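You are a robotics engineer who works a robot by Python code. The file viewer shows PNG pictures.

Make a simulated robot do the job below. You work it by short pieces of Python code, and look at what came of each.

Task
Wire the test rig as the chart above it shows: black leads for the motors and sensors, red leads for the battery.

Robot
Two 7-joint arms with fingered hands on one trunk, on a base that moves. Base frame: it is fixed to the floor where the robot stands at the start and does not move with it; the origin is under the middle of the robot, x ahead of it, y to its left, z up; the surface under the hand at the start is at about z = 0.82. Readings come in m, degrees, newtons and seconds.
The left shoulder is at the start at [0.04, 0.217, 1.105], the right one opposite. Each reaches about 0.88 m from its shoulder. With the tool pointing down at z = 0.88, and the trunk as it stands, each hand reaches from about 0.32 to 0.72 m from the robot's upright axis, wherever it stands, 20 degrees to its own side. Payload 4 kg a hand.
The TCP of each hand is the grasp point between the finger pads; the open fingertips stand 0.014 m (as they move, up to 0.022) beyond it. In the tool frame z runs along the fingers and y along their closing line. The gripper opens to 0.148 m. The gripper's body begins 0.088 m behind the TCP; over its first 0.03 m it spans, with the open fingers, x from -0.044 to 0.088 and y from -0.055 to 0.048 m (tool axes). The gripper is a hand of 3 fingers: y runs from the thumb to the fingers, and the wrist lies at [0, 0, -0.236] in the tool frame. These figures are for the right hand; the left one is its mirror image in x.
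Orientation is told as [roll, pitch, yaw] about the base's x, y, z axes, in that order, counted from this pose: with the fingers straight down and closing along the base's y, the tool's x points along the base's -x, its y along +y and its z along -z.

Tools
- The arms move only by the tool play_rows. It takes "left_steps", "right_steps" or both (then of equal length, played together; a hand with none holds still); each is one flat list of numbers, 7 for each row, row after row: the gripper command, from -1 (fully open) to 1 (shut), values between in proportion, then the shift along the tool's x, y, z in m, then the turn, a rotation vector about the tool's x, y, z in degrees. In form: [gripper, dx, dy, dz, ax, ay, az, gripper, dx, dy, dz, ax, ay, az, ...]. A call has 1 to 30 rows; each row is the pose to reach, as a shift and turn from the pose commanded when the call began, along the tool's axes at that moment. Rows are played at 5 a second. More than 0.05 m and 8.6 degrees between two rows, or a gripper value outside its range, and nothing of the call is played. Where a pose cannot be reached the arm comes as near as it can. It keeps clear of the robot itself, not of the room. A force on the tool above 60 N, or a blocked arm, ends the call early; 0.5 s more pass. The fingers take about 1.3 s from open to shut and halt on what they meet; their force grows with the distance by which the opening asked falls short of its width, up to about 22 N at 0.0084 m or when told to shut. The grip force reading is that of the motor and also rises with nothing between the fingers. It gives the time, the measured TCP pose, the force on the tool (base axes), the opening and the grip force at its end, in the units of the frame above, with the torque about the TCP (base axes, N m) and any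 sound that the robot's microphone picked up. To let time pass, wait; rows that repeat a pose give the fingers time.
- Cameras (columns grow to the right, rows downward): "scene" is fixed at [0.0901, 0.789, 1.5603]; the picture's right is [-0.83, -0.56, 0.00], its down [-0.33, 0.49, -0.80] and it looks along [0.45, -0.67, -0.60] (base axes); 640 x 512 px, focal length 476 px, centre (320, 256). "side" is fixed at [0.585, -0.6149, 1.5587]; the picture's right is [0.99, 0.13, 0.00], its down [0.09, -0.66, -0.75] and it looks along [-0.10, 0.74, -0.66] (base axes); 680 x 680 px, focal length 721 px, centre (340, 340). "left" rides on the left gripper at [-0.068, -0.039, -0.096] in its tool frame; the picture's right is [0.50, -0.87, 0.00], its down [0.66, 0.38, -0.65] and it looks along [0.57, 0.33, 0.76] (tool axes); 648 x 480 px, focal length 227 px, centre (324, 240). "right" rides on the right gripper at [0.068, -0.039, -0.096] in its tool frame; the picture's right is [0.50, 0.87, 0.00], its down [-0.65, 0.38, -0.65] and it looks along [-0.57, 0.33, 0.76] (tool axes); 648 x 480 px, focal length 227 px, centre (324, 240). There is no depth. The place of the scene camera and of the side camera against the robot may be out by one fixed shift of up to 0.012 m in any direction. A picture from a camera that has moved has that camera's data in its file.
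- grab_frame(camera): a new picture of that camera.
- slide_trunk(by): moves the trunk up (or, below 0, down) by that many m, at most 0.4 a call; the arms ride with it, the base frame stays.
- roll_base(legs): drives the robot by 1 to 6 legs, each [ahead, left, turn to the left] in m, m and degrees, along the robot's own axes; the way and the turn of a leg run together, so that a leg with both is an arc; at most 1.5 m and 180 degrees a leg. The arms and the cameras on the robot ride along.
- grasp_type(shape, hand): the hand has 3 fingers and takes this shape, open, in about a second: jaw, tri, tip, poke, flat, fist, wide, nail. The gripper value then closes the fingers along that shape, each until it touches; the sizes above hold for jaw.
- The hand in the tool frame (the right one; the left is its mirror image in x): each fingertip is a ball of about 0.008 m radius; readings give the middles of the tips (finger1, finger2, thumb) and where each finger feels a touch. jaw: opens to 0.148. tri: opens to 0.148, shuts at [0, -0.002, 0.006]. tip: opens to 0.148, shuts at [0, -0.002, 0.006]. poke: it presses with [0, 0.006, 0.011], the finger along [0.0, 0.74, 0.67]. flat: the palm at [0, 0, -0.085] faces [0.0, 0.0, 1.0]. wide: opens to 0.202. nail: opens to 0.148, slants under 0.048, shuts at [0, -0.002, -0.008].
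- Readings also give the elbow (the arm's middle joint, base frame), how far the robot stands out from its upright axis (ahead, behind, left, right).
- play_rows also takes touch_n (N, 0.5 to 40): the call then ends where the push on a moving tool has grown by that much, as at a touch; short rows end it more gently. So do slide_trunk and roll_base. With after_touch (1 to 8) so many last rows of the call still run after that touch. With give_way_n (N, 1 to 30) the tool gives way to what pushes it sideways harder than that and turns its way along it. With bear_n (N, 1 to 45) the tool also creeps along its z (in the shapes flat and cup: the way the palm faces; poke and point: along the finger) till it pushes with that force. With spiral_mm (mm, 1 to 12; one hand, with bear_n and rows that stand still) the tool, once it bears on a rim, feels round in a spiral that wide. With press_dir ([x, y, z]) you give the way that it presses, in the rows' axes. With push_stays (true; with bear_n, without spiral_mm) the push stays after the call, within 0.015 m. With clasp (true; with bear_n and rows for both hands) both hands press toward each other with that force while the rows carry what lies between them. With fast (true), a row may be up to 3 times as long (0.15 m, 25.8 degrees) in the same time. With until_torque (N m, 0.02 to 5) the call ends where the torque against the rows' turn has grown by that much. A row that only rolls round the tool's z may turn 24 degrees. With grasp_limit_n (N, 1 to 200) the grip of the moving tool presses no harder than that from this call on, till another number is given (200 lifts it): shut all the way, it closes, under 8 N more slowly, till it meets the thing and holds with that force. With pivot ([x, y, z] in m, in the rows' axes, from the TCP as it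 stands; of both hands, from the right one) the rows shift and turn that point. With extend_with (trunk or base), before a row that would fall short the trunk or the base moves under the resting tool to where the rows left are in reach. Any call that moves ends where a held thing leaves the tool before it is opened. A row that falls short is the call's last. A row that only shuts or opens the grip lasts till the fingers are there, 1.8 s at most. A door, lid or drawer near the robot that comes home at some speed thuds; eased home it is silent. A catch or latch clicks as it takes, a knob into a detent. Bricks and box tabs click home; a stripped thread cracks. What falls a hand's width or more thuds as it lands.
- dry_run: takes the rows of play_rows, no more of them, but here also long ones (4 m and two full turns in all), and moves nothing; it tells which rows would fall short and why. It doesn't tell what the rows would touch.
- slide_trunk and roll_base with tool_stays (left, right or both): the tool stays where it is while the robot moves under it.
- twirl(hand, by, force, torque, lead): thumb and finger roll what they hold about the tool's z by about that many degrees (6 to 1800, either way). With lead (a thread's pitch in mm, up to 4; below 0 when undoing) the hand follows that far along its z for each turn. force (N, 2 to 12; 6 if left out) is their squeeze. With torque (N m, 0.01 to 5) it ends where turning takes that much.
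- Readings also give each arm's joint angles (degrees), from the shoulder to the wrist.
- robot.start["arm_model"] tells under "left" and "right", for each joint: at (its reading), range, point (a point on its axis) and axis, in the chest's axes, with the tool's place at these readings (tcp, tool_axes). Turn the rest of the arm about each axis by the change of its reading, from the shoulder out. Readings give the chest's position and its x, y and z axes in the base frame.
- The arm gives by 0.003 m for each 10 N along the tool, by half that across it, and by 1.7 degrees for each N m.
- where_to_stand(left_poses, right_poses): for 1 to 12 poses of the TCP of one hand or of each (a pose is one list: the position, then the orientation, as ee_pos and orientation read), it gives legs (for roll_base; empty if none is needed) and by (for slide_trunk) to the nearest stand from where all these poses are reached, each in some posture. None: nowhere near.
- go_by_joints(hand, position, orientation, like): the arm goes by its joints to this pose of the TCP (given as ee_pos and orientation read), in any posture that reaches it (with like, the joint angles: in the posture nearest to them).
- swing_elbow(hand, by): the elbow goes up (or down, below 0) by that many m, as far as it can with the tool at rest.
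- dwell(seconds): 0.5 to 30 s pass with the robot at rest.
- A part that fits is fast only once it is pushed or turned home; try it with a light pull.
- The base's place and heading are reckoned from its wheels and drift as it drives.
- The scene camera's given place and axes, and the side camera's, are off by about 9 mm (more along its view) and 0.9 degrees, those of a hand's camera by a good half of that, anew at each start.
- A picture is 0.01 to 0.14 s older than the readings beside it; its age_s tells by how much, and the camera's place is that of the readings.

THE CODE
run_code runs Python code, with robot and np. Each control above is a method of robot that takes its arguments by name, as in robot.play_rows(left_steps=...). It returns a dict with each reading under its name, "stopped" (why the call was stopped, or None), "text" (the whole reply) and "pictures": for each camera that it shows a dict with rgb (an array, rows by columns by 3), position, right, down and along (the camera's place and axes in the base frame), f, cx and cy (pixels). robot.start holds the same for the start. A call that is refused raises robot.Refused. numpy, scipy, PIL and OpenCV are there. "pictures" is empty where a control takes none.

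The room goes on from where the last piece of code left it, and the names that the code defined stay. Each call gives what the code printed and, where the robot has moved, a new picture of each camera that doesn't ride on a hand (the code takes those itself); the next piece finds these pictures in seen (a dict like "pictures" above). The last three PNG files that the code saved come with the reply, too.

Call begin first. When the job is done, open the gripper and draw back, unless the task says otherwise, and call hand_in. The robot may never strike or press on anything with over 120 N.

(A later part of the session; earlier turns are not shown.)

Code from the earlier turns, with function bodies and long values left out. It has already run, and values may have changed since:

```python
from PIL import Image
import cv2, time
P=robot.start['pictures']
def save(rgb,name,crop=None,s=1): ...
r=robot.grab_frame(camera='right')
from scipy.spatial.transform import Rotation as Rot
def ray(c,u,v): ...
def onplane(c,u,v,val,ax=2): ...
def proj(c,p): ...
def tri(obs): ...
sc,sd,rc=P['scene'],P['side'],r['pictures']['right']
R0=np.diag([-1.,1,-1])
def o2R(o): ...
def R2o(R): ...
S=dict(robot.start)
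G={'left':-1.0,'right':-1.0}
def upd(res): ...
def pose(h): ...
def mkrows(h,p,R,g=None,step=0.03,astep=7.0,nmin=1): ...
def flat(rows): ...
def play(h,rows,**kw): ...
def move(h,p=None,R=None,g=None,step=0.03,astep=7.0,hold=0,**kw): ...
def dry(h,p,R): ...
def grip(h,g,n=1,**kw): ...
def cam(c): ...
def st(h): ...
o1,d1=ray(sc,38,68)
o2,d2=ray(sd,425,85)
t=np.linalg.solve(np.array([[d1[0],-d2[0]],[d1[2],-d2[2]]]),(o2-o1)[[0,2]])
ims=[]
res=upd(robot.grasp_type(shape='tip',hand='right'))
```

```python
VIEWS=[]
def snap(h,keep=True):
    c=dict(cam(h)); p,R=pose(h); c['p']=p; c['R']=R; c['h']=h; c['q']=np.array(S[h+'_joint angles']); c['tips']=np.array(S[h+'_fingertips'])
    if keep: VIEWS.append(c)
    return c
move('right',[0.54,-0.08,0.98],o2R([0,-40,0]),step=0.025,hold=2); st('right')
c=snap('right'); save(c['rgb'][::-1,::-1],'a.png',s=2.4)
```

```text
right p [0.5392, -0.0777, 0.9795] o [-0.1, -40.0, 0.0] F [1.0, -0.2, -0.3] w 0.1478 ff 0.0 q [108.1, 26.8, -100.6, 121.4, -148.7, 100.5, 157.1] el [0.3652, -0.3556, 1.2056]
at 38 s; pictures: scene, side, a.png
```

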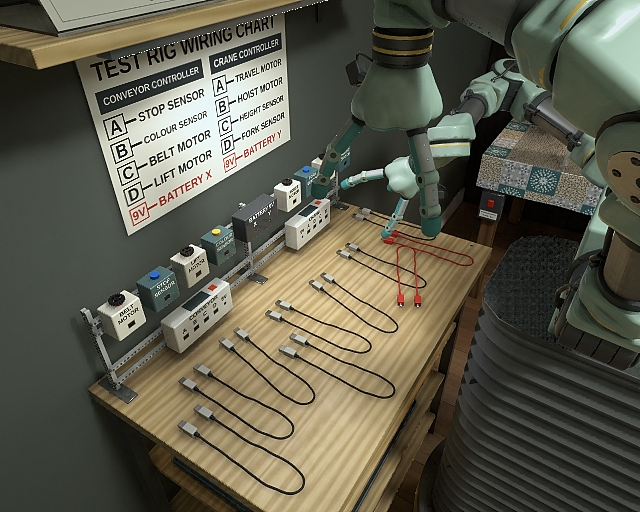

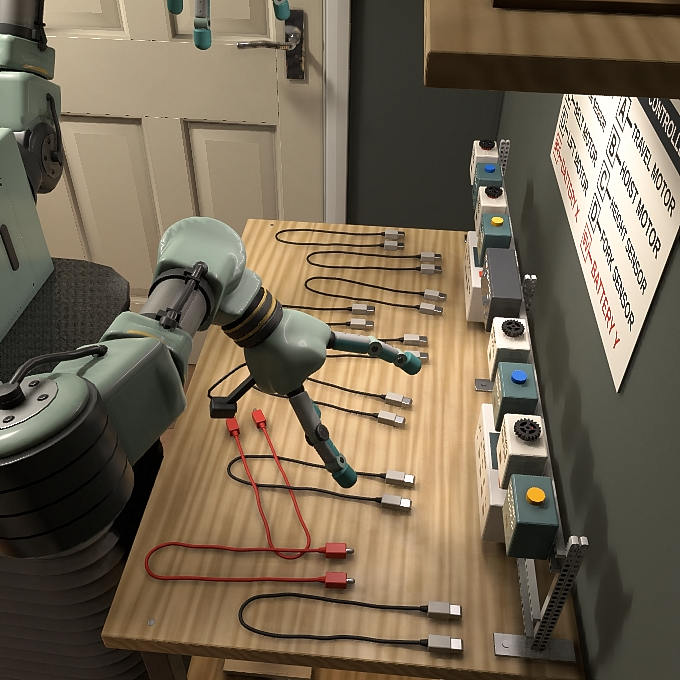

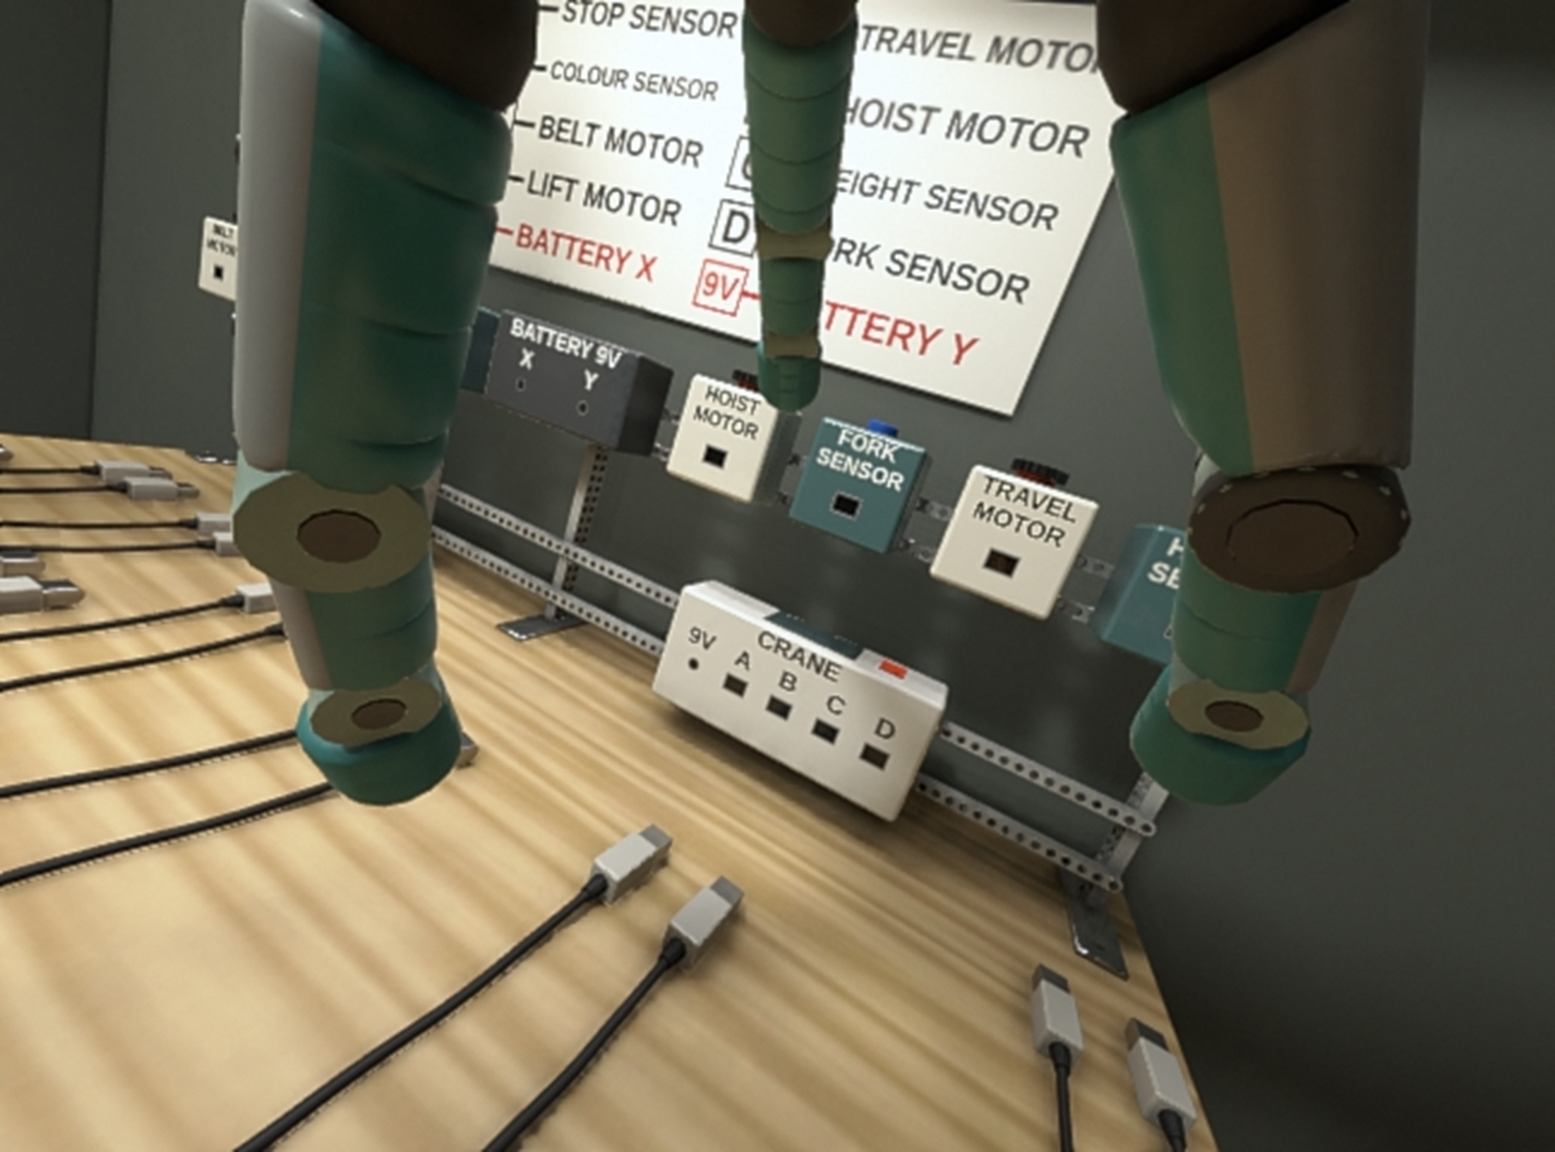

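```python
poses=[([0.57,-0.02,0.97],[0,-40,-20]),([0.58,-0.10,0.95],[0,-35,0]),([0.57,-0.16,0.96],[15,-40,10]),([0.56,-0.12,1.03],[-15,-35,-10]),([0.57,0.02,1.02],[0,-45,-15]),([0.57,-0.05,0.96],[-10,-25,-30])]
for p,o in poses:
    t=dry('right',p,o2R(o))
    if not t.startswith('every'): print(p,o,t); continue
    move('right',p,o2R(o),step=0.02,hold=3); st('right'); snap('right')
def sheet(cs,name,s=1,nc=3,flip=True):
    im=[c['rgb'][::-1,::-1] if flip else c['rgb'] for c in cs]
    while len(im)%nc: im.append(np.zeros_like(im[0]))
    save(np.vstack([np.hstack(im[i:i+nc]) for i in range(0,len(im),nc)]),name,s=s)
sheet(VIEWS[1:],'a.png')
```

```text
right p [0.5709, -0.0219, 0.9697] o [0.0, -39.9, -19.9] F [0.6, -0.5, -0.5] w 0.1478 ff 0.1 q [107.1, 8.9, -102.5, 101.7, -149.4, 112.5, 165.9] el [0.3899, -0.2426, 1.2086]
right p [0.58, -0.0991, 0.9502] o [0.0, -35.2, 0.4] F [0.6, 0.1, -0.2] w 0.1478 ff 0.1 q [103.4, 29.2, -100.3, 111.6, -144.0, 93.4, 148.6] el [0.3635, -0.3706, 1.1774]
right p [0.5699, -0.1601, 0.959] o [15.0, -40.0, 9.6] F [-1.1, 0.8, 0.3] w 0.1478 ff 0.1 q [95.1, 51.6, -90.7, 117.1, -130.2, 67.0, 129.6] el [0.2901, -0.4849, 1.1245]
right p [0.56, -0.1198, 1.0304] o [-15.0, -34.8, -9.9] F [0.2, 1.1, 0.3] w 0.1478 ff 0.1 q [118.2, 18.0, -106.4, 103.5, -137.7, 115.6, 147.5] el [0.3594, -0.3019, 1.2648]
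right p [0.5698, 0.0228, 1.0219] o [0.0, -45.1, -14.9] F [0.3, -1.1, 0.7] w 0.1478 ff 0.0 q [112.5, 3.7, -101.2, 99.3, -148.8, 112.6, 163.3] el [0.3813, -0.2132, 1.2373]
right p [0.5706, -0.0527, 0.9598] o [-9.8, -25.0, -29.9] F [0.6, -0.4, 0.3] w 0.1478 ff 0.1 q [106.7, 6.1, -103.0, 82.3, -134.6, 120.0, 154.5] el [0.3941, -0.2267, 1.2057]
at 51 s; pictures: scene, side, a.png
```

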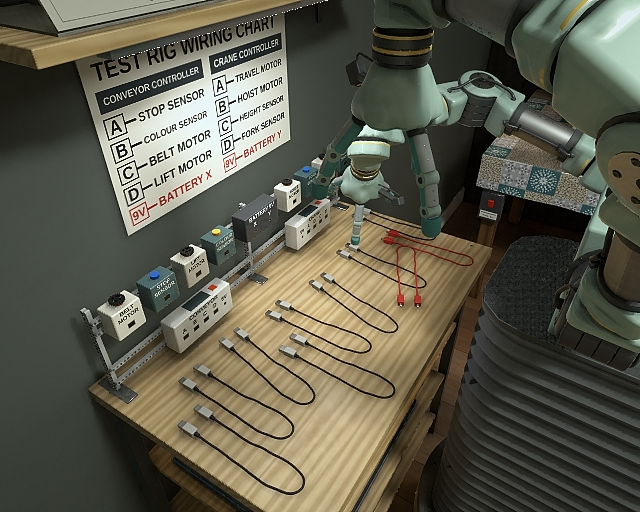

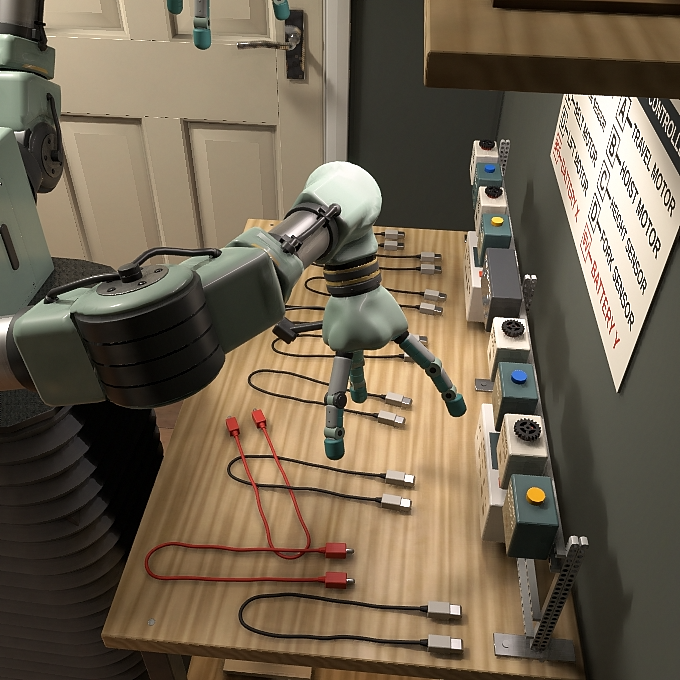

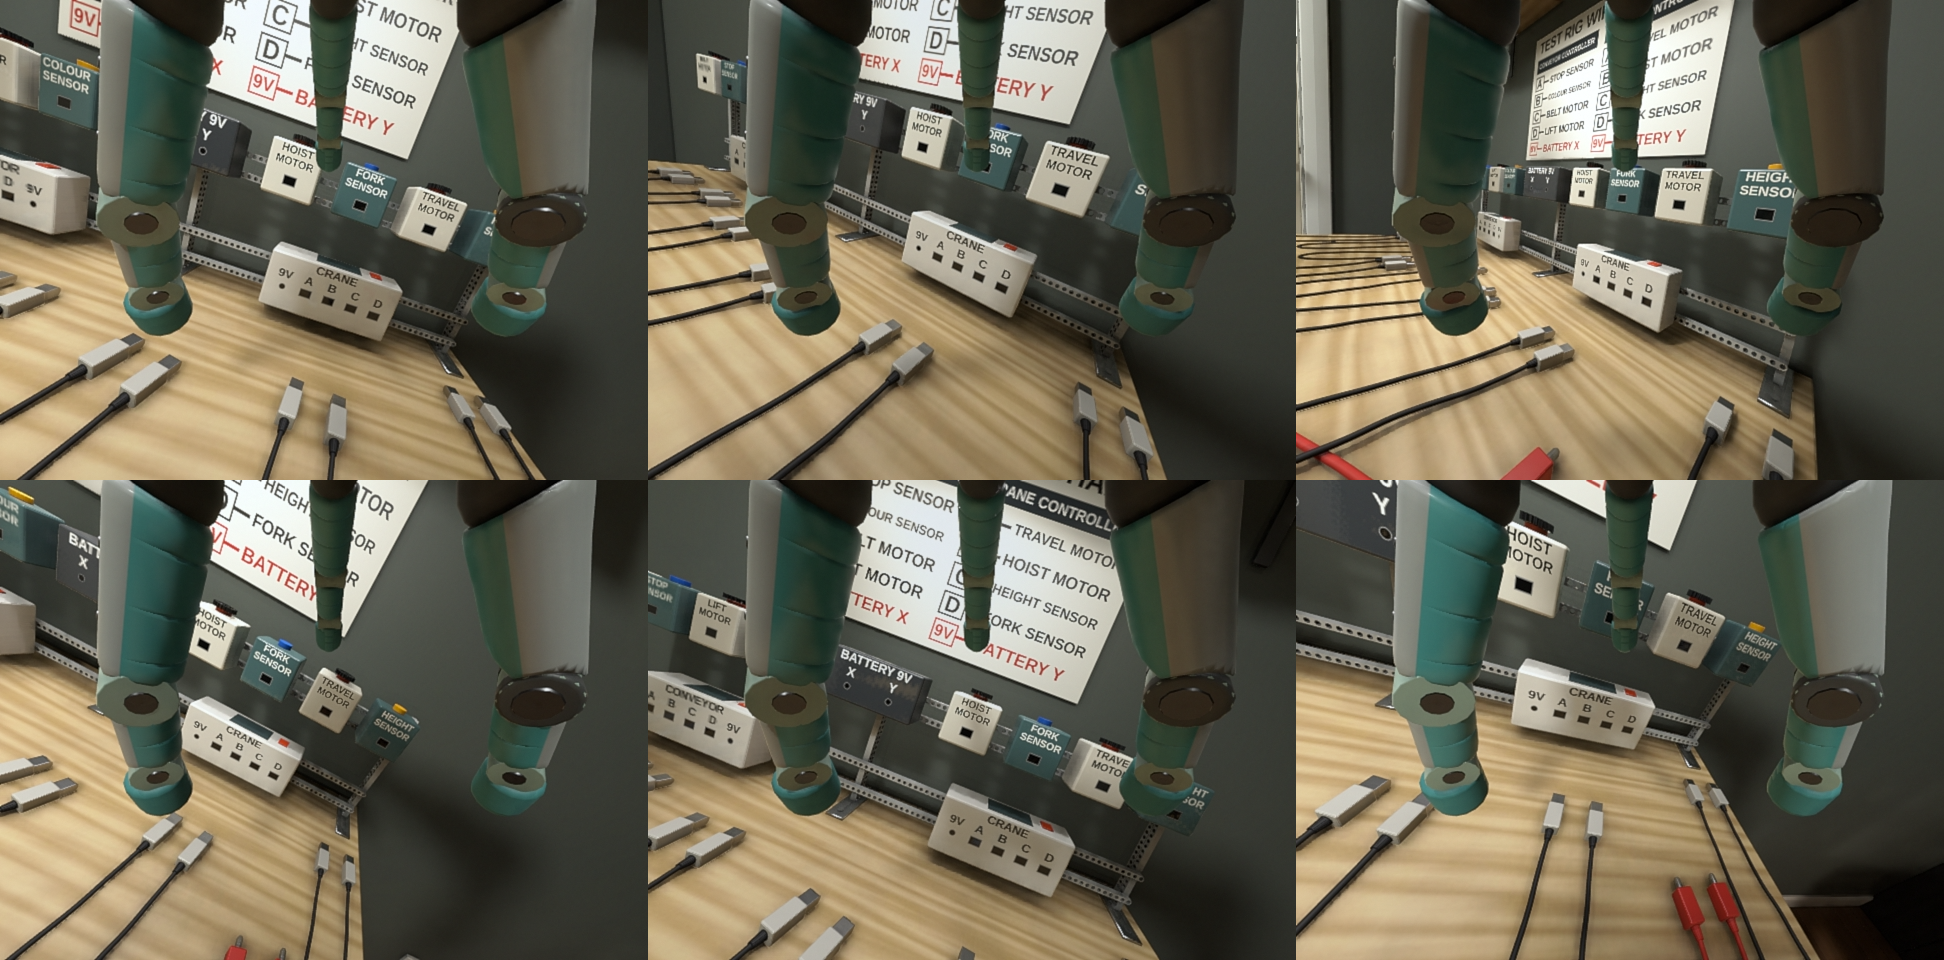

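```python
from scipy.optimize import least_squares
def blob(c,u,v,rad=9):
    g=c['rgb'].astype(float).mean(2)
    k=4
    x0,y0=int(u)-rad,int(v)-rad
    if x0<0 or y0<0 or x0+2*rad+1>g.shape[1] or y0+2*rad+1>g.shape[0]: return None
    w=g[y0:y0+2*rad+1,x0:x0+2*rad+1]
    w=cv2.resize(w,None,fx=k,fy=k,interpolation=cv2.INTER_CUBIC)
    cy_,cx_=int((v-y0)*k),int((u-x0)*k)
    lo=np.percentile(w[cy_-8:cy_+9,cx_-8:cx_+9],20); hi=np.percentile(w,70)
    m=(w<(lo+hi)/2).astype(np.uint8)
    n,lab,stt,cen=cv2.connectedComponentsWithStats(m)
    best=None
    for i in range(1,n):
        d=np.hypot(cen[i][0]-cx_,cen[i][1]-cy_)
        if stt[i][4]>40 and (best is None or d<best[0]): best=(d,i)
    if best is None or best[0]>4*k: return None
    i=best[1]; s=stt[i]
    if s[0]==0 or s[1]==0 or s[0]+s[2]>=m.shape[1] or s[1]+s[3]>=m.shape[0]: return None
    return x0+(cen[i][0]+.5)/k, y0+(cen[i][1]+.5)/k
raw={0:dict(k9=(693/2.4,664/2.4),kA=(735/2.4,685/2.4),kB=(778/2.4,707/2.4),kC=(825/2.4,731/2.4),kD=(874/2.4,756/2.4),hoist=(714/2.4,457/2.4),fork=(845/2.4,505/2.4),travel=(1000/2.4,563/2.4)),
1:dict(k9=(282,286),kA=(304,293),kB=(328,301),kC=(351,308),kD=(373,316),hoist=(289,181),fork=(360,205),travel=(429,229),colour=(64,102),c9=(33,204)),
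2:dict(k9=(918-648,248),kA=(937-648,257),kB=(957-648,266),kC=(979-648,277),kD=(1002-648,288),hoist=(922-648,147),travel=(1059-648,190)),
3:dict(k9=(1582-1296,274),kA=(1596-1296,280),kB=(1611-1296,286),kC=(1628-1296,293),kD=(1647-1296,301),hoist=(1582-1296,194),fork=(1622-1296,198),travel=(1679-1296,205),height=(1765-1296,214)),
4:dict(k9=(198,737-480),kA=(217,747-480),kB=(236,757-480),kC=(255,767-480),kD=(274,776-480),hoist=(204,645-480),fork=(266,678-480),travel=(326,711-480),height=(382,742-480)),
5:dict(k9=(952-648,832-480),kA=(975-648,841-480),kB=(998-648,851-480),kC=(1021-648,860-480),kD=(1044-648,870-480),hoist=(966-648,732-480),fork=(1032-648,759-480),travel=(1099-648,786-480),lift=(711-648,632-480),c9=(730-648,740-480)),
6:dict(k9=(1534-1296,708-480),kA=(1560-1296,714-480),kB=(1583-1296,719-480),kC=(1606-1296,725-480),kD=(1628-1296,730-480),hoist=(1523-1296,585-480),travel=(1684-1296,646-480),height=(1743-1296,667-480))}
OBS=[]
for i,d in raw.items():
    for n,(u,v) in d.items():
        b=blob(VIEWS[i],648-u,480-v,rad=11)
        if b is None: print('miss',i,n); continue
        OBS.append((i,n,*b))
def camtool(c):
    Rc=np.array([c['right'],c['down'],c['along']]).T
    return c['R'].T@(c['position']-c['p']), c['R'].T@Rc
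for c in VIEWS:
    t_,R_=camtool(c); print(t_,Rot.from_matrix(R_).as_rotvec(degrees=True))
MOUNT0={'right':camtool(VIEWS[2])}
CAL={'right':np.zeros(6),'left':np.zeros(6)}
def fix(c,x=None):
    x=CAL[c['h']] if x is None else x
    Rc=np.array([c['right'],c['down'],c['along']]).T
    R2=Rc@Rot.from_rotvec(x[3:6]).as_matrix()
    return dict(c,position=np.array(c['position'])+Rc@x[:3],right=R2[:,0],down=R2[:,1],along=R2[:,2])
names=sorted({o[1] for o in OBS if sum(1 for q in OBS if q[1]==o[1])>=2})
X0=np.concatenate([tri([(VIEWS[i],u,v) for i,m,u,v in OBS if m==n])[0] for n in names])
def resid(x):
    cs={i:fix(VIEWS[i],x[:6]) for i in {o[0] for o in OBS}}
    r_=[proj(cs[i],x[6+3*names.index(n):9+3*names.index(n)])-[u,v] for i,n,u,v in OBS if n in names]
    return np.concatenate(r_+[x[:3]/0.005*0.5,x[3:6]/0.01*0.5])
x0=np.r_[np.zeros(6),X0]; print(np.std(resid(x0)))
so=least_squares(resid,x0,loss='soft_l1'); print(np.std(so.fun),so.x[:3],np.degrees(so.x[3:6]))
for j,n in enumerate(names): print(n,so.x[6+3*j:9+3*j])
k=0
for o in OBS:
    if o[1] in names: print(o[0],o[1],so.fun[k:k+2].round(1),end='; '); k+=2
```

```text
miss 5 travel
[ 0.068  -0.0399 -0.0963] [-37.0533 -21.1396  57.318 ]
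[ 0.0685 -0.0394 -0.0976] [-36.9888 -21.4168  57.2554]
[ 0.0688 -0.0393 -0.0966] [-36.987  -21.2886  57.3834]
[ 0.0683 -0.0375 -0.0979] [-36.7967 -21.3809  57.5106]
[ 0.0685 -0.0396 -0.0962] [-36.9304 -21.2894  57.3941]
[ 0.0682 -0.0396 -0.0963] [-36.8853 -21.3119  57.3758]
[ 0.0679 -0.04   -0.0964] [-36.8746 -21.4112  57.427 ]
0.5322641569348399
0.2548558968567375 [ 0.0019 -0.0082  0.001 ] [ 0.0551 -0.0146 -0.1406]
c9 [0.677  0.2899 0.8717]
fork [ 0.6912 -0.0458  0.9853]
height [ 0.6959 -0.2014  0.9855]
hoist [0.6887 0.032  0.9853]
k9 [0.6892 0.0058 0.8707]
kA [ 0.6903 -0.0221  0.8708]
kB [ 0.6912 -0.05    0.8708]
kC [ 0.6922 -0.0779  0.8709]
kD [ 0.693  -0.1058  0.8709]
travel [ 0.6935 -0.1236  0.9855]
0 k9 [-0.3 -0.3]; 0 kA [-0.3 -0.2]; 0 kB [-0.3 -0.2]; 0 kC [-0.3 -0.2]; 0 kD [-0.3 -0.2]; 0 hoist [-0.3 -0.1]; 0 fork [-0.3 -0.2]; 0 travel [-0.5 -0.1]; 1 k9 [ 0.  -0.2]; 1 kA [ 0.1 -0.2]; 1 kB [ 0.2 -0.2]; 1 kC [ 0.2 -0.2]; 1 kD [ 0.2 -0.2]; 1 hoist [ 0.  -0.4]; 1 fork [ 0.3 -0.5]; 1 travel [ 0.3 -0.4]; 1 c9 [-0.  0.]; 2 k9 [ 0.  -0.1]; 2 kA [-0.  -0.1]; 2 kB [-0.  -0.1]; 2 kC [-0.  -0.1]; 2 kD [-0. -0.]; 2 hoist [0.  0.1]; 2 travel [-0.2  0.2]; 3 k9 [0.2 0.1]; 3 kA [0.2 0.1]; 3 kB [0.2 0.2]; 3 kC [0.2 0.2]; 3 kD [0.1 0.2]; 3 hoist [0.1 0.2]; 3 fork [0.1 0.2]; 3 travel [0.2 0.4]; 3 height [-0.   0.3]; 4 k9 [-0.   0.3]; 4 kA [-0.   0.4]; 4 kB [-0.   0.4]; 4 kC [-0.   0.4]; 4 kD [-0.   0.5]; 4 hoist [0.1 0.5]; 4 fork [0.1 0.5]; 4 travel [-0.   0.5]; 4 height [-0.2  0.3]; 5 k9 [-0.2  0.1]; 5 kA [-0.3  0.1]; 5 kB [-0.3  0.1]; 5 kC [-0.3  0. ]; 5 kD [-0.3  0. ]; 5 hoist [-0.1  0.3]; 5 fork [-0.2  0.1]; 5 c9 [ 0. -0.]; 6 k9 [ 0.2 -0.1]; 6 kA [ 0.3 -0.1]; 6 kB [ 0.3 -0.1]; 6 kC [ 0.3 -0.1]; 6 kD [ 0.3 -0.2]; 6 hoist [ 0.1 -0.4]; 6 travel [ 0.3 -0.5]; 6 height [ 0.3 -0.8];
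at 51 s; pictures: none, as the robot has not moved
```

```python
CAL['right']=so.x[:6].copy()
SOCK={n:so.x[6+3*j:9+3*j].copy() for j,n in enumerate(names)}
grip('right',0.3,1)
move('right',[0.60,-0.06,0.885],o2R([0,-20,-10]),step=0.015,hold=3); st('right'); a=snap('right')
move('right',[0.58,-0.05,0.875],o2R([15,-10,10]),step=0.015,hold=3); st('right'); b=snap('right')
save(a['rgb'][::-1,::-1],'a.png',s=2.4);save(b['rgb'][::-1,::-1],'b.png',s=2.4)
```

```text
right p [0.5981, -0.0604, 0.8843] o [0.1, -20.2, -10.3] F [-0.3, -0.5, 0.5] w 0.0515 ff 0.1 q [94.6, 17.7, -96.7, 89.0, -135.8, 98.4, 143.4] el [0.3971, -0.3022, 1.1269]
right p [0.5813, -0.0492, 0.8748] o [14.9, -9.8, 10.2] F [-0.2, 0.0, -0.3] w 0.0515 ff 0.0 q [87.9, 24.7, -87.0, 84.5, -115.7, 88.2, 112.1] el [0.3877, -0.3435, 1.0945]
at 57 s; pictures: scene, side, a.png, b.png
```

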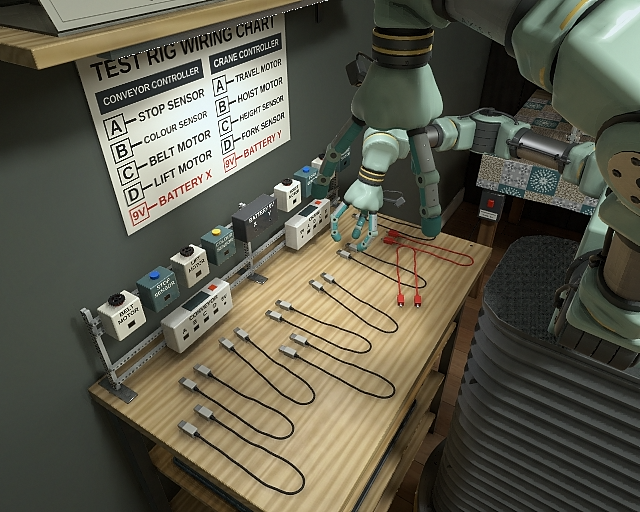

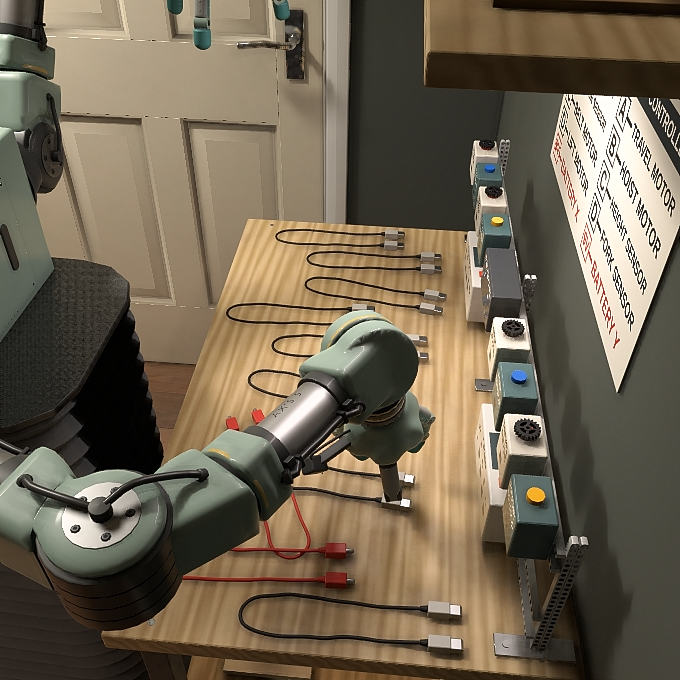

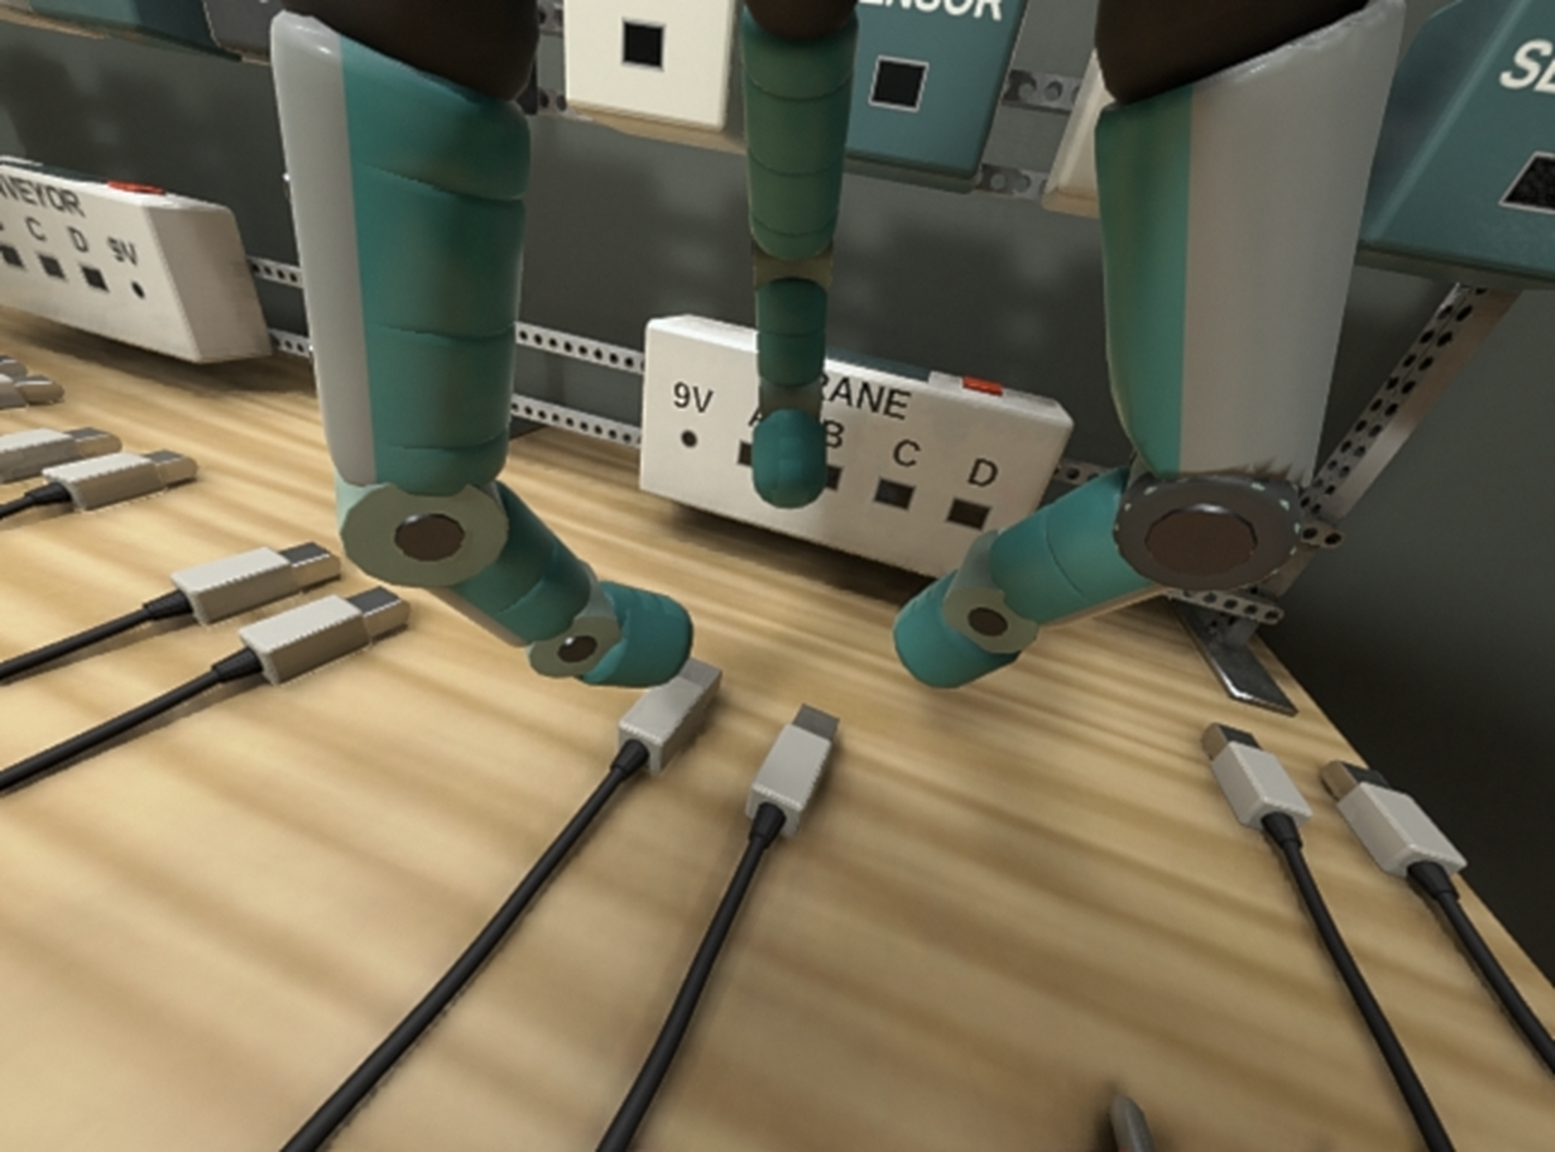

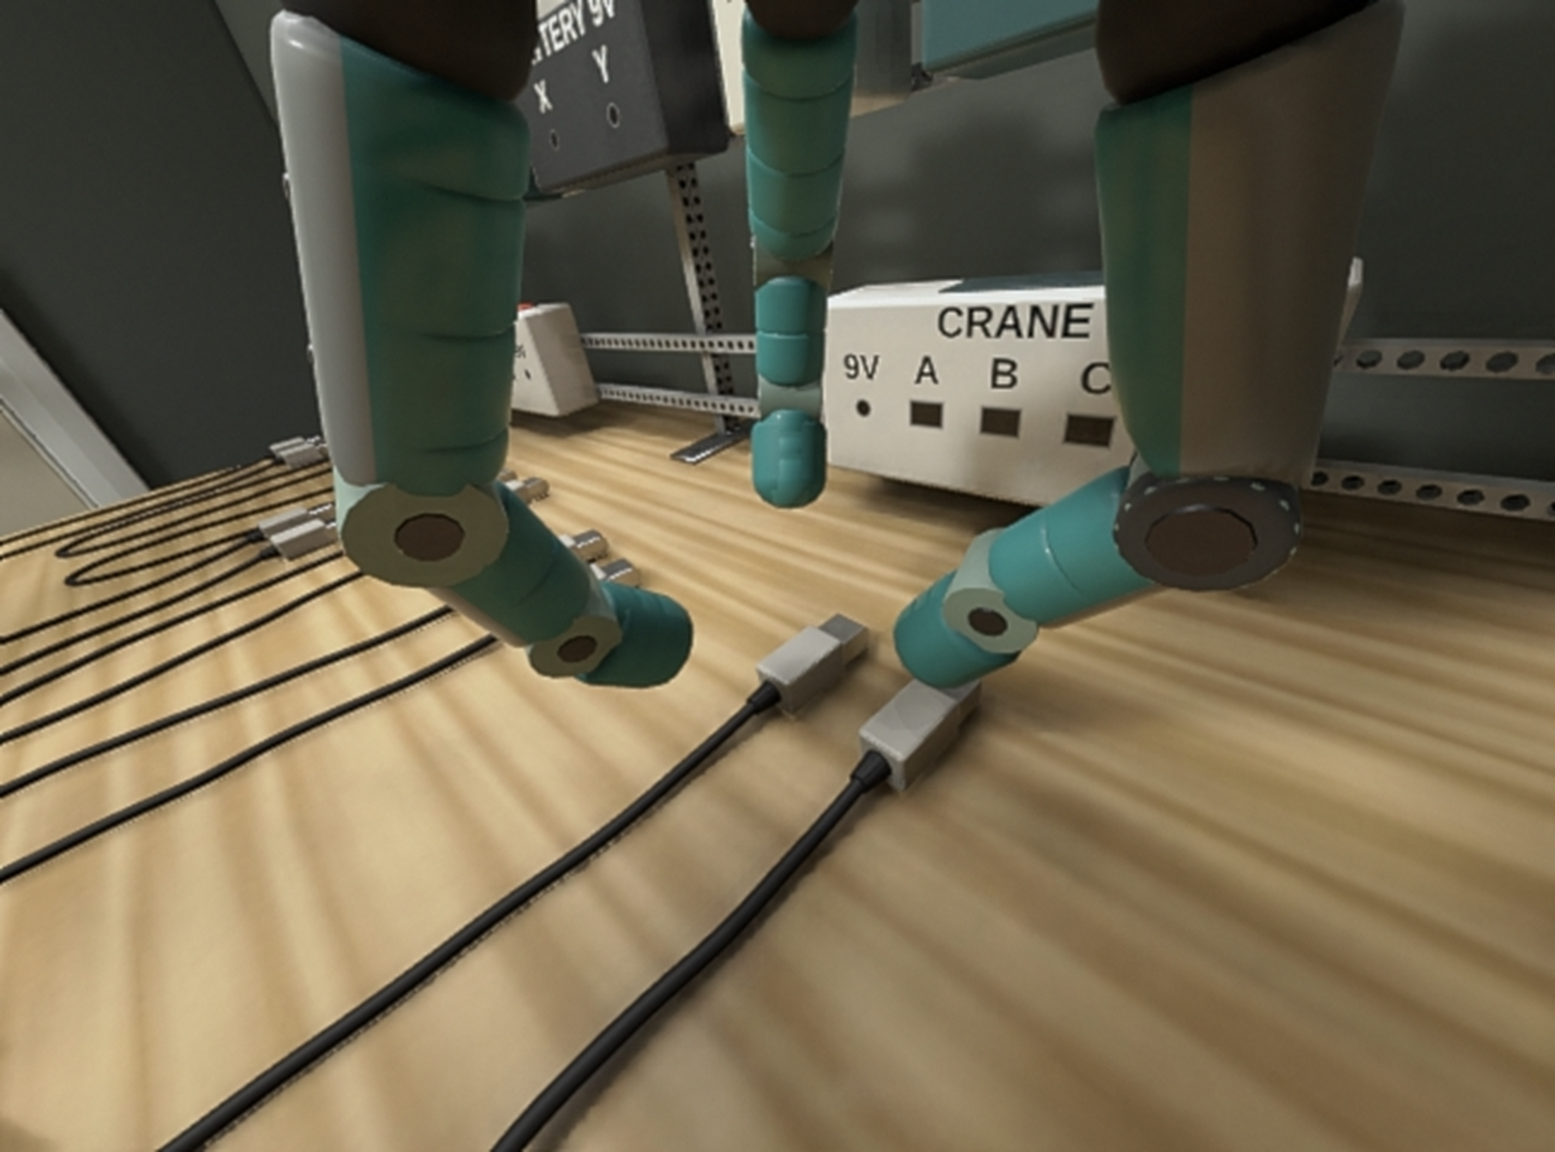

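```python
def zoom(c,ctr,half=40,s=10):
    # flipped zoom about original-pixel centre; returns image and mapping
    u0,v0=int(ctr[0])-half,int(ctr[1])-half
    im=Image.fromarray(c['rgb']).crop((u0,v0,u0+2*half,v0+2*half)).resize((2*half*s,2*half*s),Image.BICUBIC).rotate(180)
    return np.array(im),(lambda x,y:(u0+2*half-x/s,v0+2*half-y/s)),(lambda u,v:((u0+2*half-u)*s,(v0+2*half-v)*s))
za,ma,_=zoom(a,(648-760/2.4,480-760/2.4),45,10); zb,mb,_=zoom(b,(648-860/2.4,480-710/2.4),45,10)
save(np.hstack([za,zb]),'a.png')
```

```text
at 57 s; pictures: a.png
```

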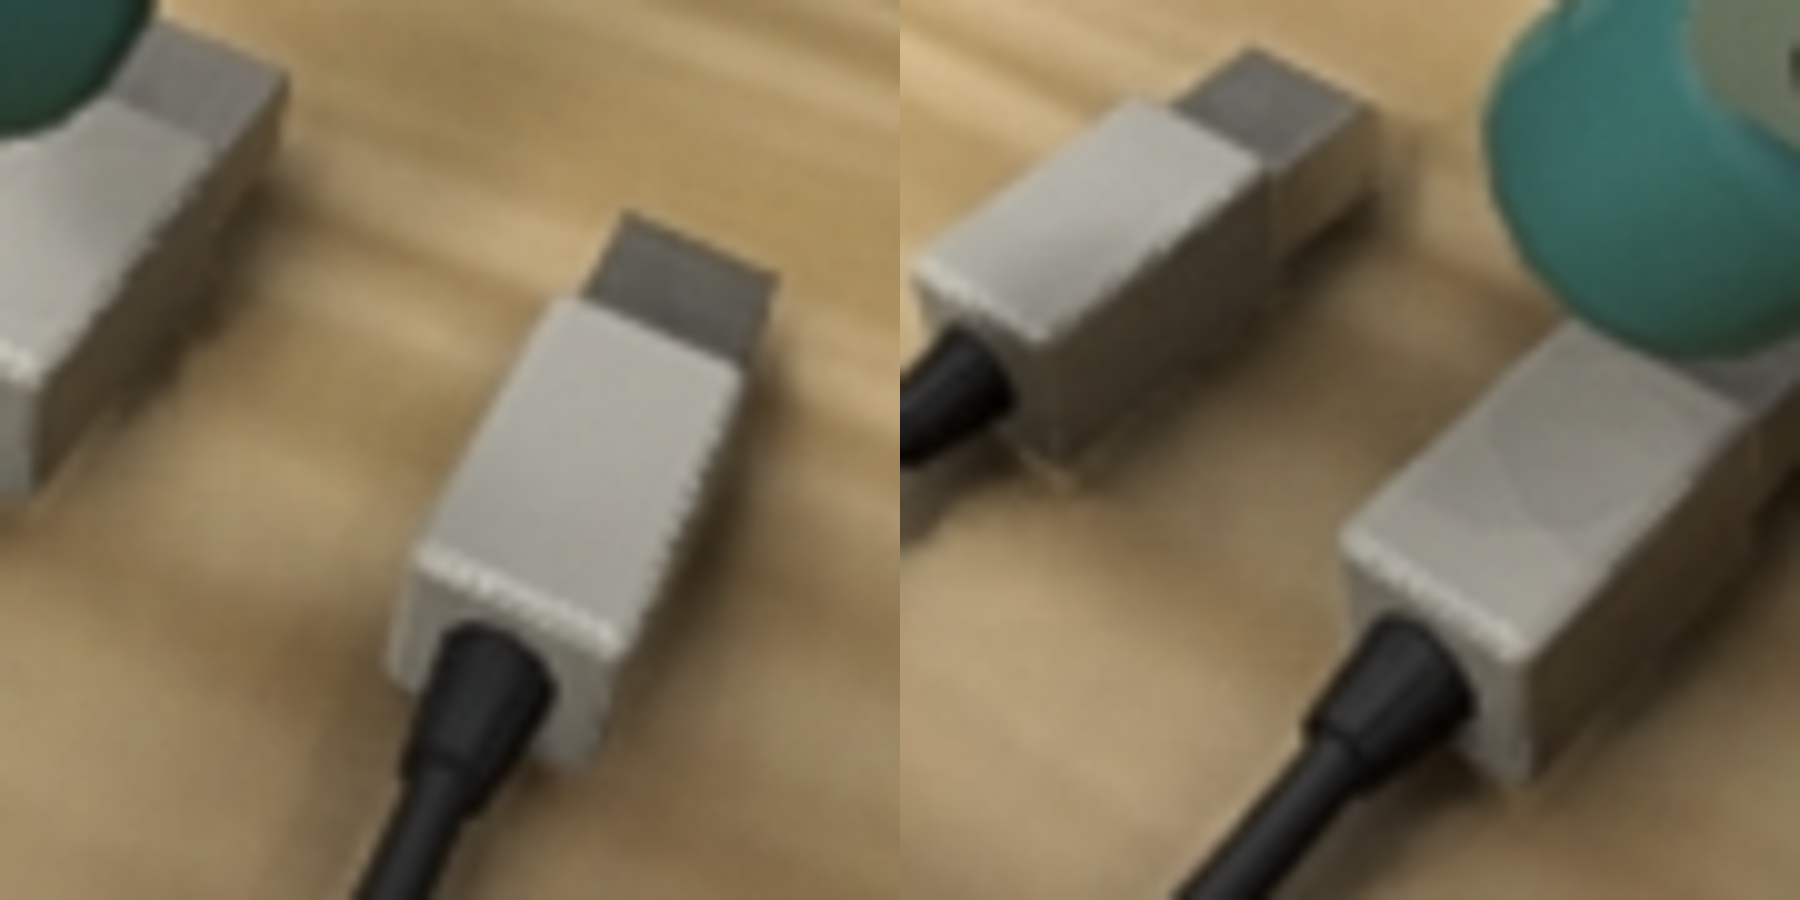

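```python
fa,fb=fix(a),fix(b)
# corner code: (part, front?, left?, top?)
pts=[(fa,ma,1,('b',0,1,1),(412,552)),(fa,ma,1,('b',0,0,1),(624,645)),(fa,ma,1,('b',1,1,1),(558,290)),(fa,ma,1,('b',1,0,1),(745,368)),(fa,ma,1,('b',0,1,0),(385,682)),(fa,ma,1,('b',0,0,0),(585,775)),
(fa,ma,1,('t',1,1,1),(628,207)),(fa,ma,1,('t',1,0,1),(782,274)),
(fb,mb,1,('b',0,1,1),(1338-900,535)),(fb,mb,1,('b',0,0,1),(1520-900,660)),(fb,mb,1,('b',0,0,0),(1522-900,792)),(fb,mb,1,('b',1,0,1),(1750-900,412)),
(fb,mb,0,('b',0,1,1),(910-900,266)),(fb,mb,0,('b',0,0,1),(1042-900,342)),(fb,mb,0,('b',1,1,1),(1140-900,92)),(fb,mb,0,('b',1,0,1),(1268-900,165)),(fb,mb,0,('b',0,0,0),(1058-900,466)),(fb,mb,0,('t',1,1,1),(1252-900,42)),(fb,mb,0,('t',1,0,1),(1378-900,108)),(fb,mb,0,('t',1,0,0),(1380-900,190)),
(fa,ma,0,('b',0,0,1),(38,385)),(fa,ma,0,('b',1,0,1),(222,146)),(fa,ma,0,('t',1,0,1),(290,75)),(fa,ma,0,('b',0,0,0),(28,505))]
def rs(x):
    L,W,H,l,w,h,z=x[:7];out=[]
    for c,m,i,(pt,f,lf,tp),uv in pts:
        px,py,ya=x[7+3*i:10+3*i]
        q=np.array([(f-.5)*L,(lf-.5)*W,(tp-.5)*H]) if pt=='b' else np.array([L/2+l,(lf-.5)*w,(tp-.5)*h])
        out.append(proj(c,Rot.from_euler('z',ya).apply(q)+[px,py,z])-m(*uv))
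    return np.concatenate(out)
s2=least_squares(rs,[.024,.014,.012,.012,.011,.009,.826,.58,-.05,0,.58,-.08,0]);print(s2.x,np.std(s2.fun))
for uv in [(622,22),(664,24),(664,68),(622,64)]: pass
for n,uvs in dict(D=[(955,497),(993,505),(982,530),(946,521)],C=[(880,479),(915,486),(908,510),(874,502)]).items():
    print(n,[onplane(fa,648-u/2.4,480-v/2.4,0.6925,0) for u,v in uvs])
```

```text
[ 0.0235  0.0132  0.0122  0.0118  0.0123  0.008   0.8233  0.5932 -0.0373 -0.0794  0.5908 -0.0758 -0.0742] 0.3339753515552179
D [array([ 0.6925, -0.0984,  0.8744]), array([ 0.6925, -0.1118,  0.8754]), array([ 0.6925, -0.1117,  0.8651]), array([ 0.6925, -0.0984,  0.8646])]
C [array([ 0.6925, -0.0705,  0.8733]), array([ 0.6925, -0.0836,  0.8744]), array([ 0.6925, -0.0839,  0.8646]), array([ 0.6925, -0.0708,  0.8639])]
at 57 s; pictures: none, as the robot has not moved
```

```python
def Rg(th,yaw=0,roll=0):
    t=np.radians(th); z=np.array([np.sin(t),0,-np.cos(t)]); y=np.array([-np.cos(t),0,-np.sin(t)])
    return Rot.from_euler('xz',[roll,yaw],degrees=True).as_matrix()@np.array([np.cross(y,z),y,z]).T
move('right',[0.56,-0.08,0.98],step=0.02)
print(dry('right',[0.56,-0.12,1.0],Rg(45)))
move('right',[0.56,-0.12,1.0],Rg(45),hold=2); st('right')
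FV={}
for g in [0.65,0.8,1.0]:
    grip('right',g,1); FV[g]=snap('right',False); print(g,S['right_fingertips'])
save(np.hstack([FV[g]['rgb'][::-1,::-1][140:340,120:560] for g in [0.65,1.0]]),'a.png',s=2)
sdp=cam('side'); save(sdp['rgb'],'b.png',(200,340,440,540),4)
```

```text
every row is in reach
right fingertips at the last pose, as now bent (base frame): [[0.552, -0.149, 0.984], [0.552, -0.091, 0.984], [0.588, -0.12, 1.02]]
right p [0.5601, -0.12, 1.0008] o [-45.1, 0.0, 89.7] F [0.7, 0.6, 0.3] w 0.0515 ff 0.1 q [116.8, 31.4, -111.5, 122.9, -147.1, 88.4, 73.3] el [0.3368, -0.383, 1.2433]
0.65 [[0.0169, 0.0094, 0.0055], [-0.0173, 0.0105, 0.0061], [0.0004, -0.0204, 0.006]]
0.8 [[0.0074, 0.0033, 0.003], [-0.008, 0.0042, 0.0024], [0.0002, -0.0106, 0.004]]
1.0 [[0.0049, 0.0031, 0.0065], [-0.0054, 0.0031, 0.0051], [-0.0001, -0.0059, 0.0055]]
at 66 s; pictures: scene, side, a.png, b.png
```

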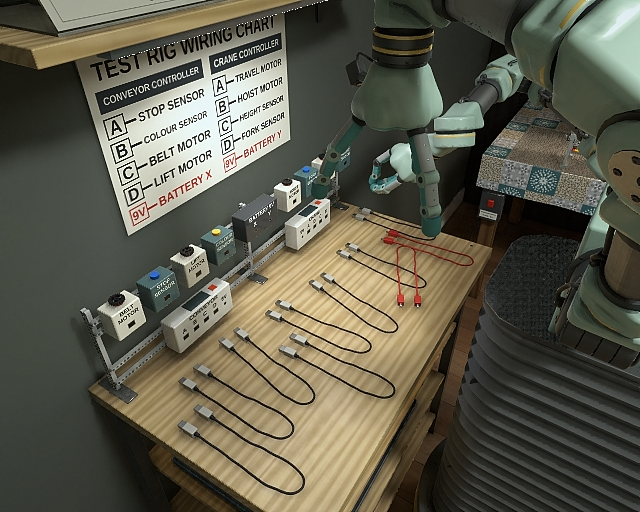

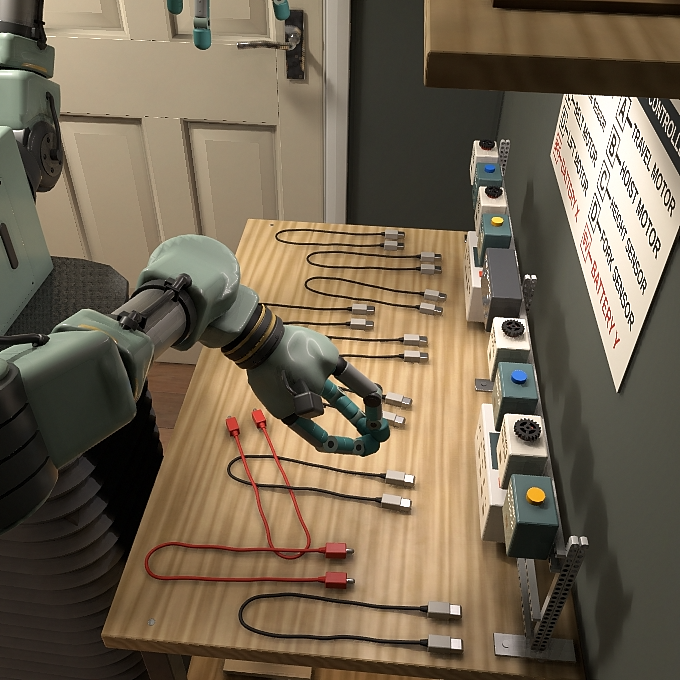

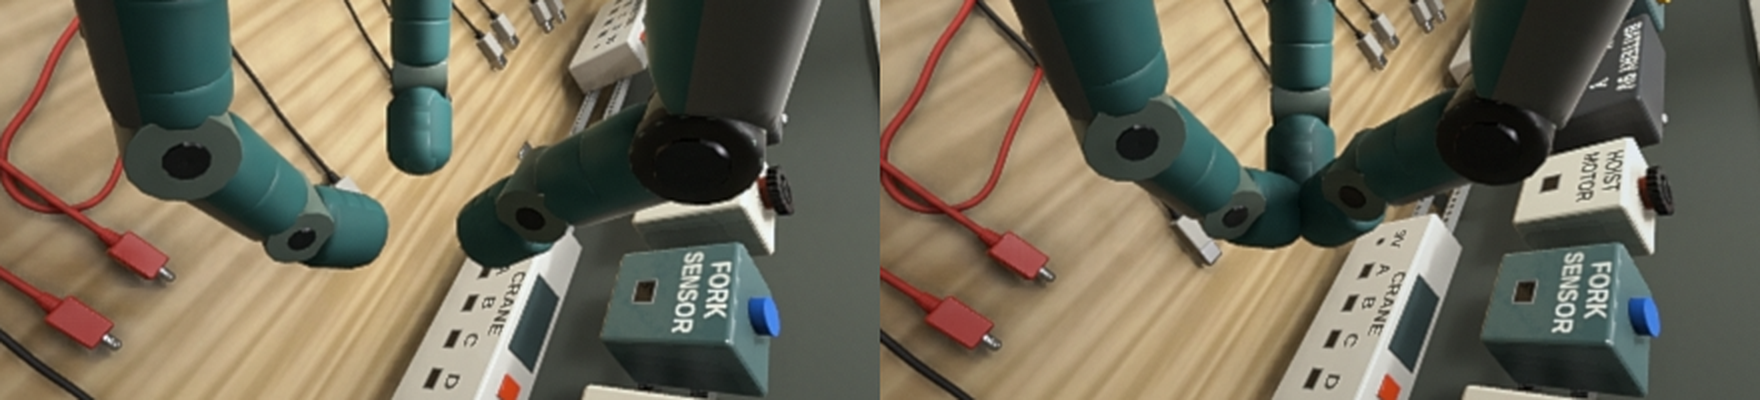

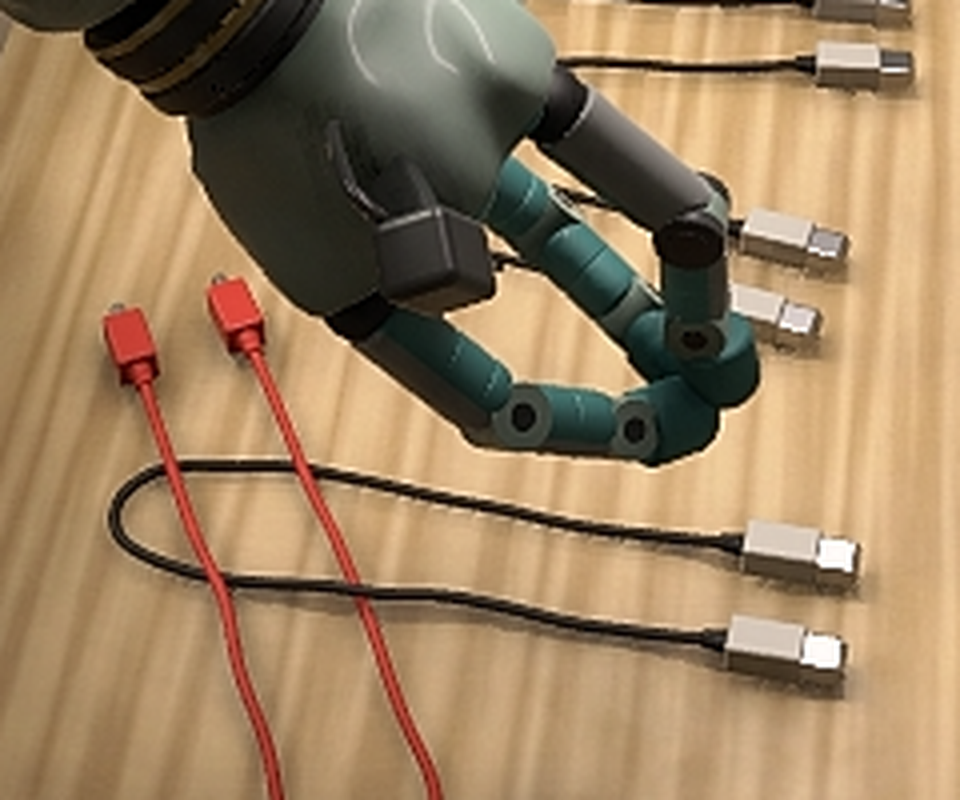

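```python
def toolcam(c):
    f_=fix(c); R=c['R']
    return dict(f_,position=R.T@(f_['position']-c['p']),right=R.T@f_['right'],down=R.T@f_['down'],along=R.T@f_['along'])
for g,xo,d in [(0.65,0,dict(tk=(697,158),td=(529,218),fk=(186,158),fd=(304,238))),(1.0,880,dict(tk=(1490,140),td=(1351,196),fk=(1136,143),fd=(1235,217)))]:
    tc=toolcam(FV[g]); print(tc['position'])
    for n,(x,y) in d.items():
        u,v=648-((x-xo)/2+120),480-(y/2+140); o,dd=ray(tc,u,v)
        rad=np.array([0,-1,0]) if n[0]=='t' else np.array([.866,.5,0]); nn=np.array([1,0,0]) if n[0]=='t' else np.array([.5,-.866,0])
        off=0.009 if n[1]=='k' else 0.008
        p=o+dd*(off-o@nn)/(dd@nn); print(g,n,'r %.4f z %.4f'%(p@rad,p[2]))
    for t_ in FV[g]['tips']:
        uv=proj(tc,t_); print('tip px',(648-uv[0]-120)*2+xo,(480-uv[1]-140)*2, 'rad px',2*227*.008/np.linalg.norm(t_-tc['position']))
```

```text
[ 0.0743 -0.0402 -0.0898]
0.65 tk r 0.0532 z -0.0419
0.65 td r 0.0323 z -0.0129
0.65 fk r 0.0488 z -0.0393
0.65 fd r 0.0343 z -0.0066
tip px 354.05067295957747 221.86011499794841 rad px 29.82394589485031
tip px 414.0724842978839 146.70046981507357 rad px 25.585932111660462
tip px 482.0424222864842 225.44294079640827 rad px 29.628706623385394
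[ 0.0743 -0.0402 -0.0897]
1.0 tk r 0.0408 z -0.0399
1.0 td r 0.0186 z -0.0122
1.0 fk r 0.0377 z -0.0374
1.0 fd r 0.0216 z -0.0062
tip px 1277.4880351564766 203.4883666755395 rad px 28.75717085447858
tip px 1295.8332174733564 176.8827942086957 rad px 27.67811483422985
tip px 1314.6987188788728 201.7928196375579 rad px 28.912988181859223
at 66 s; pictures: none, as the robot has not moved
```

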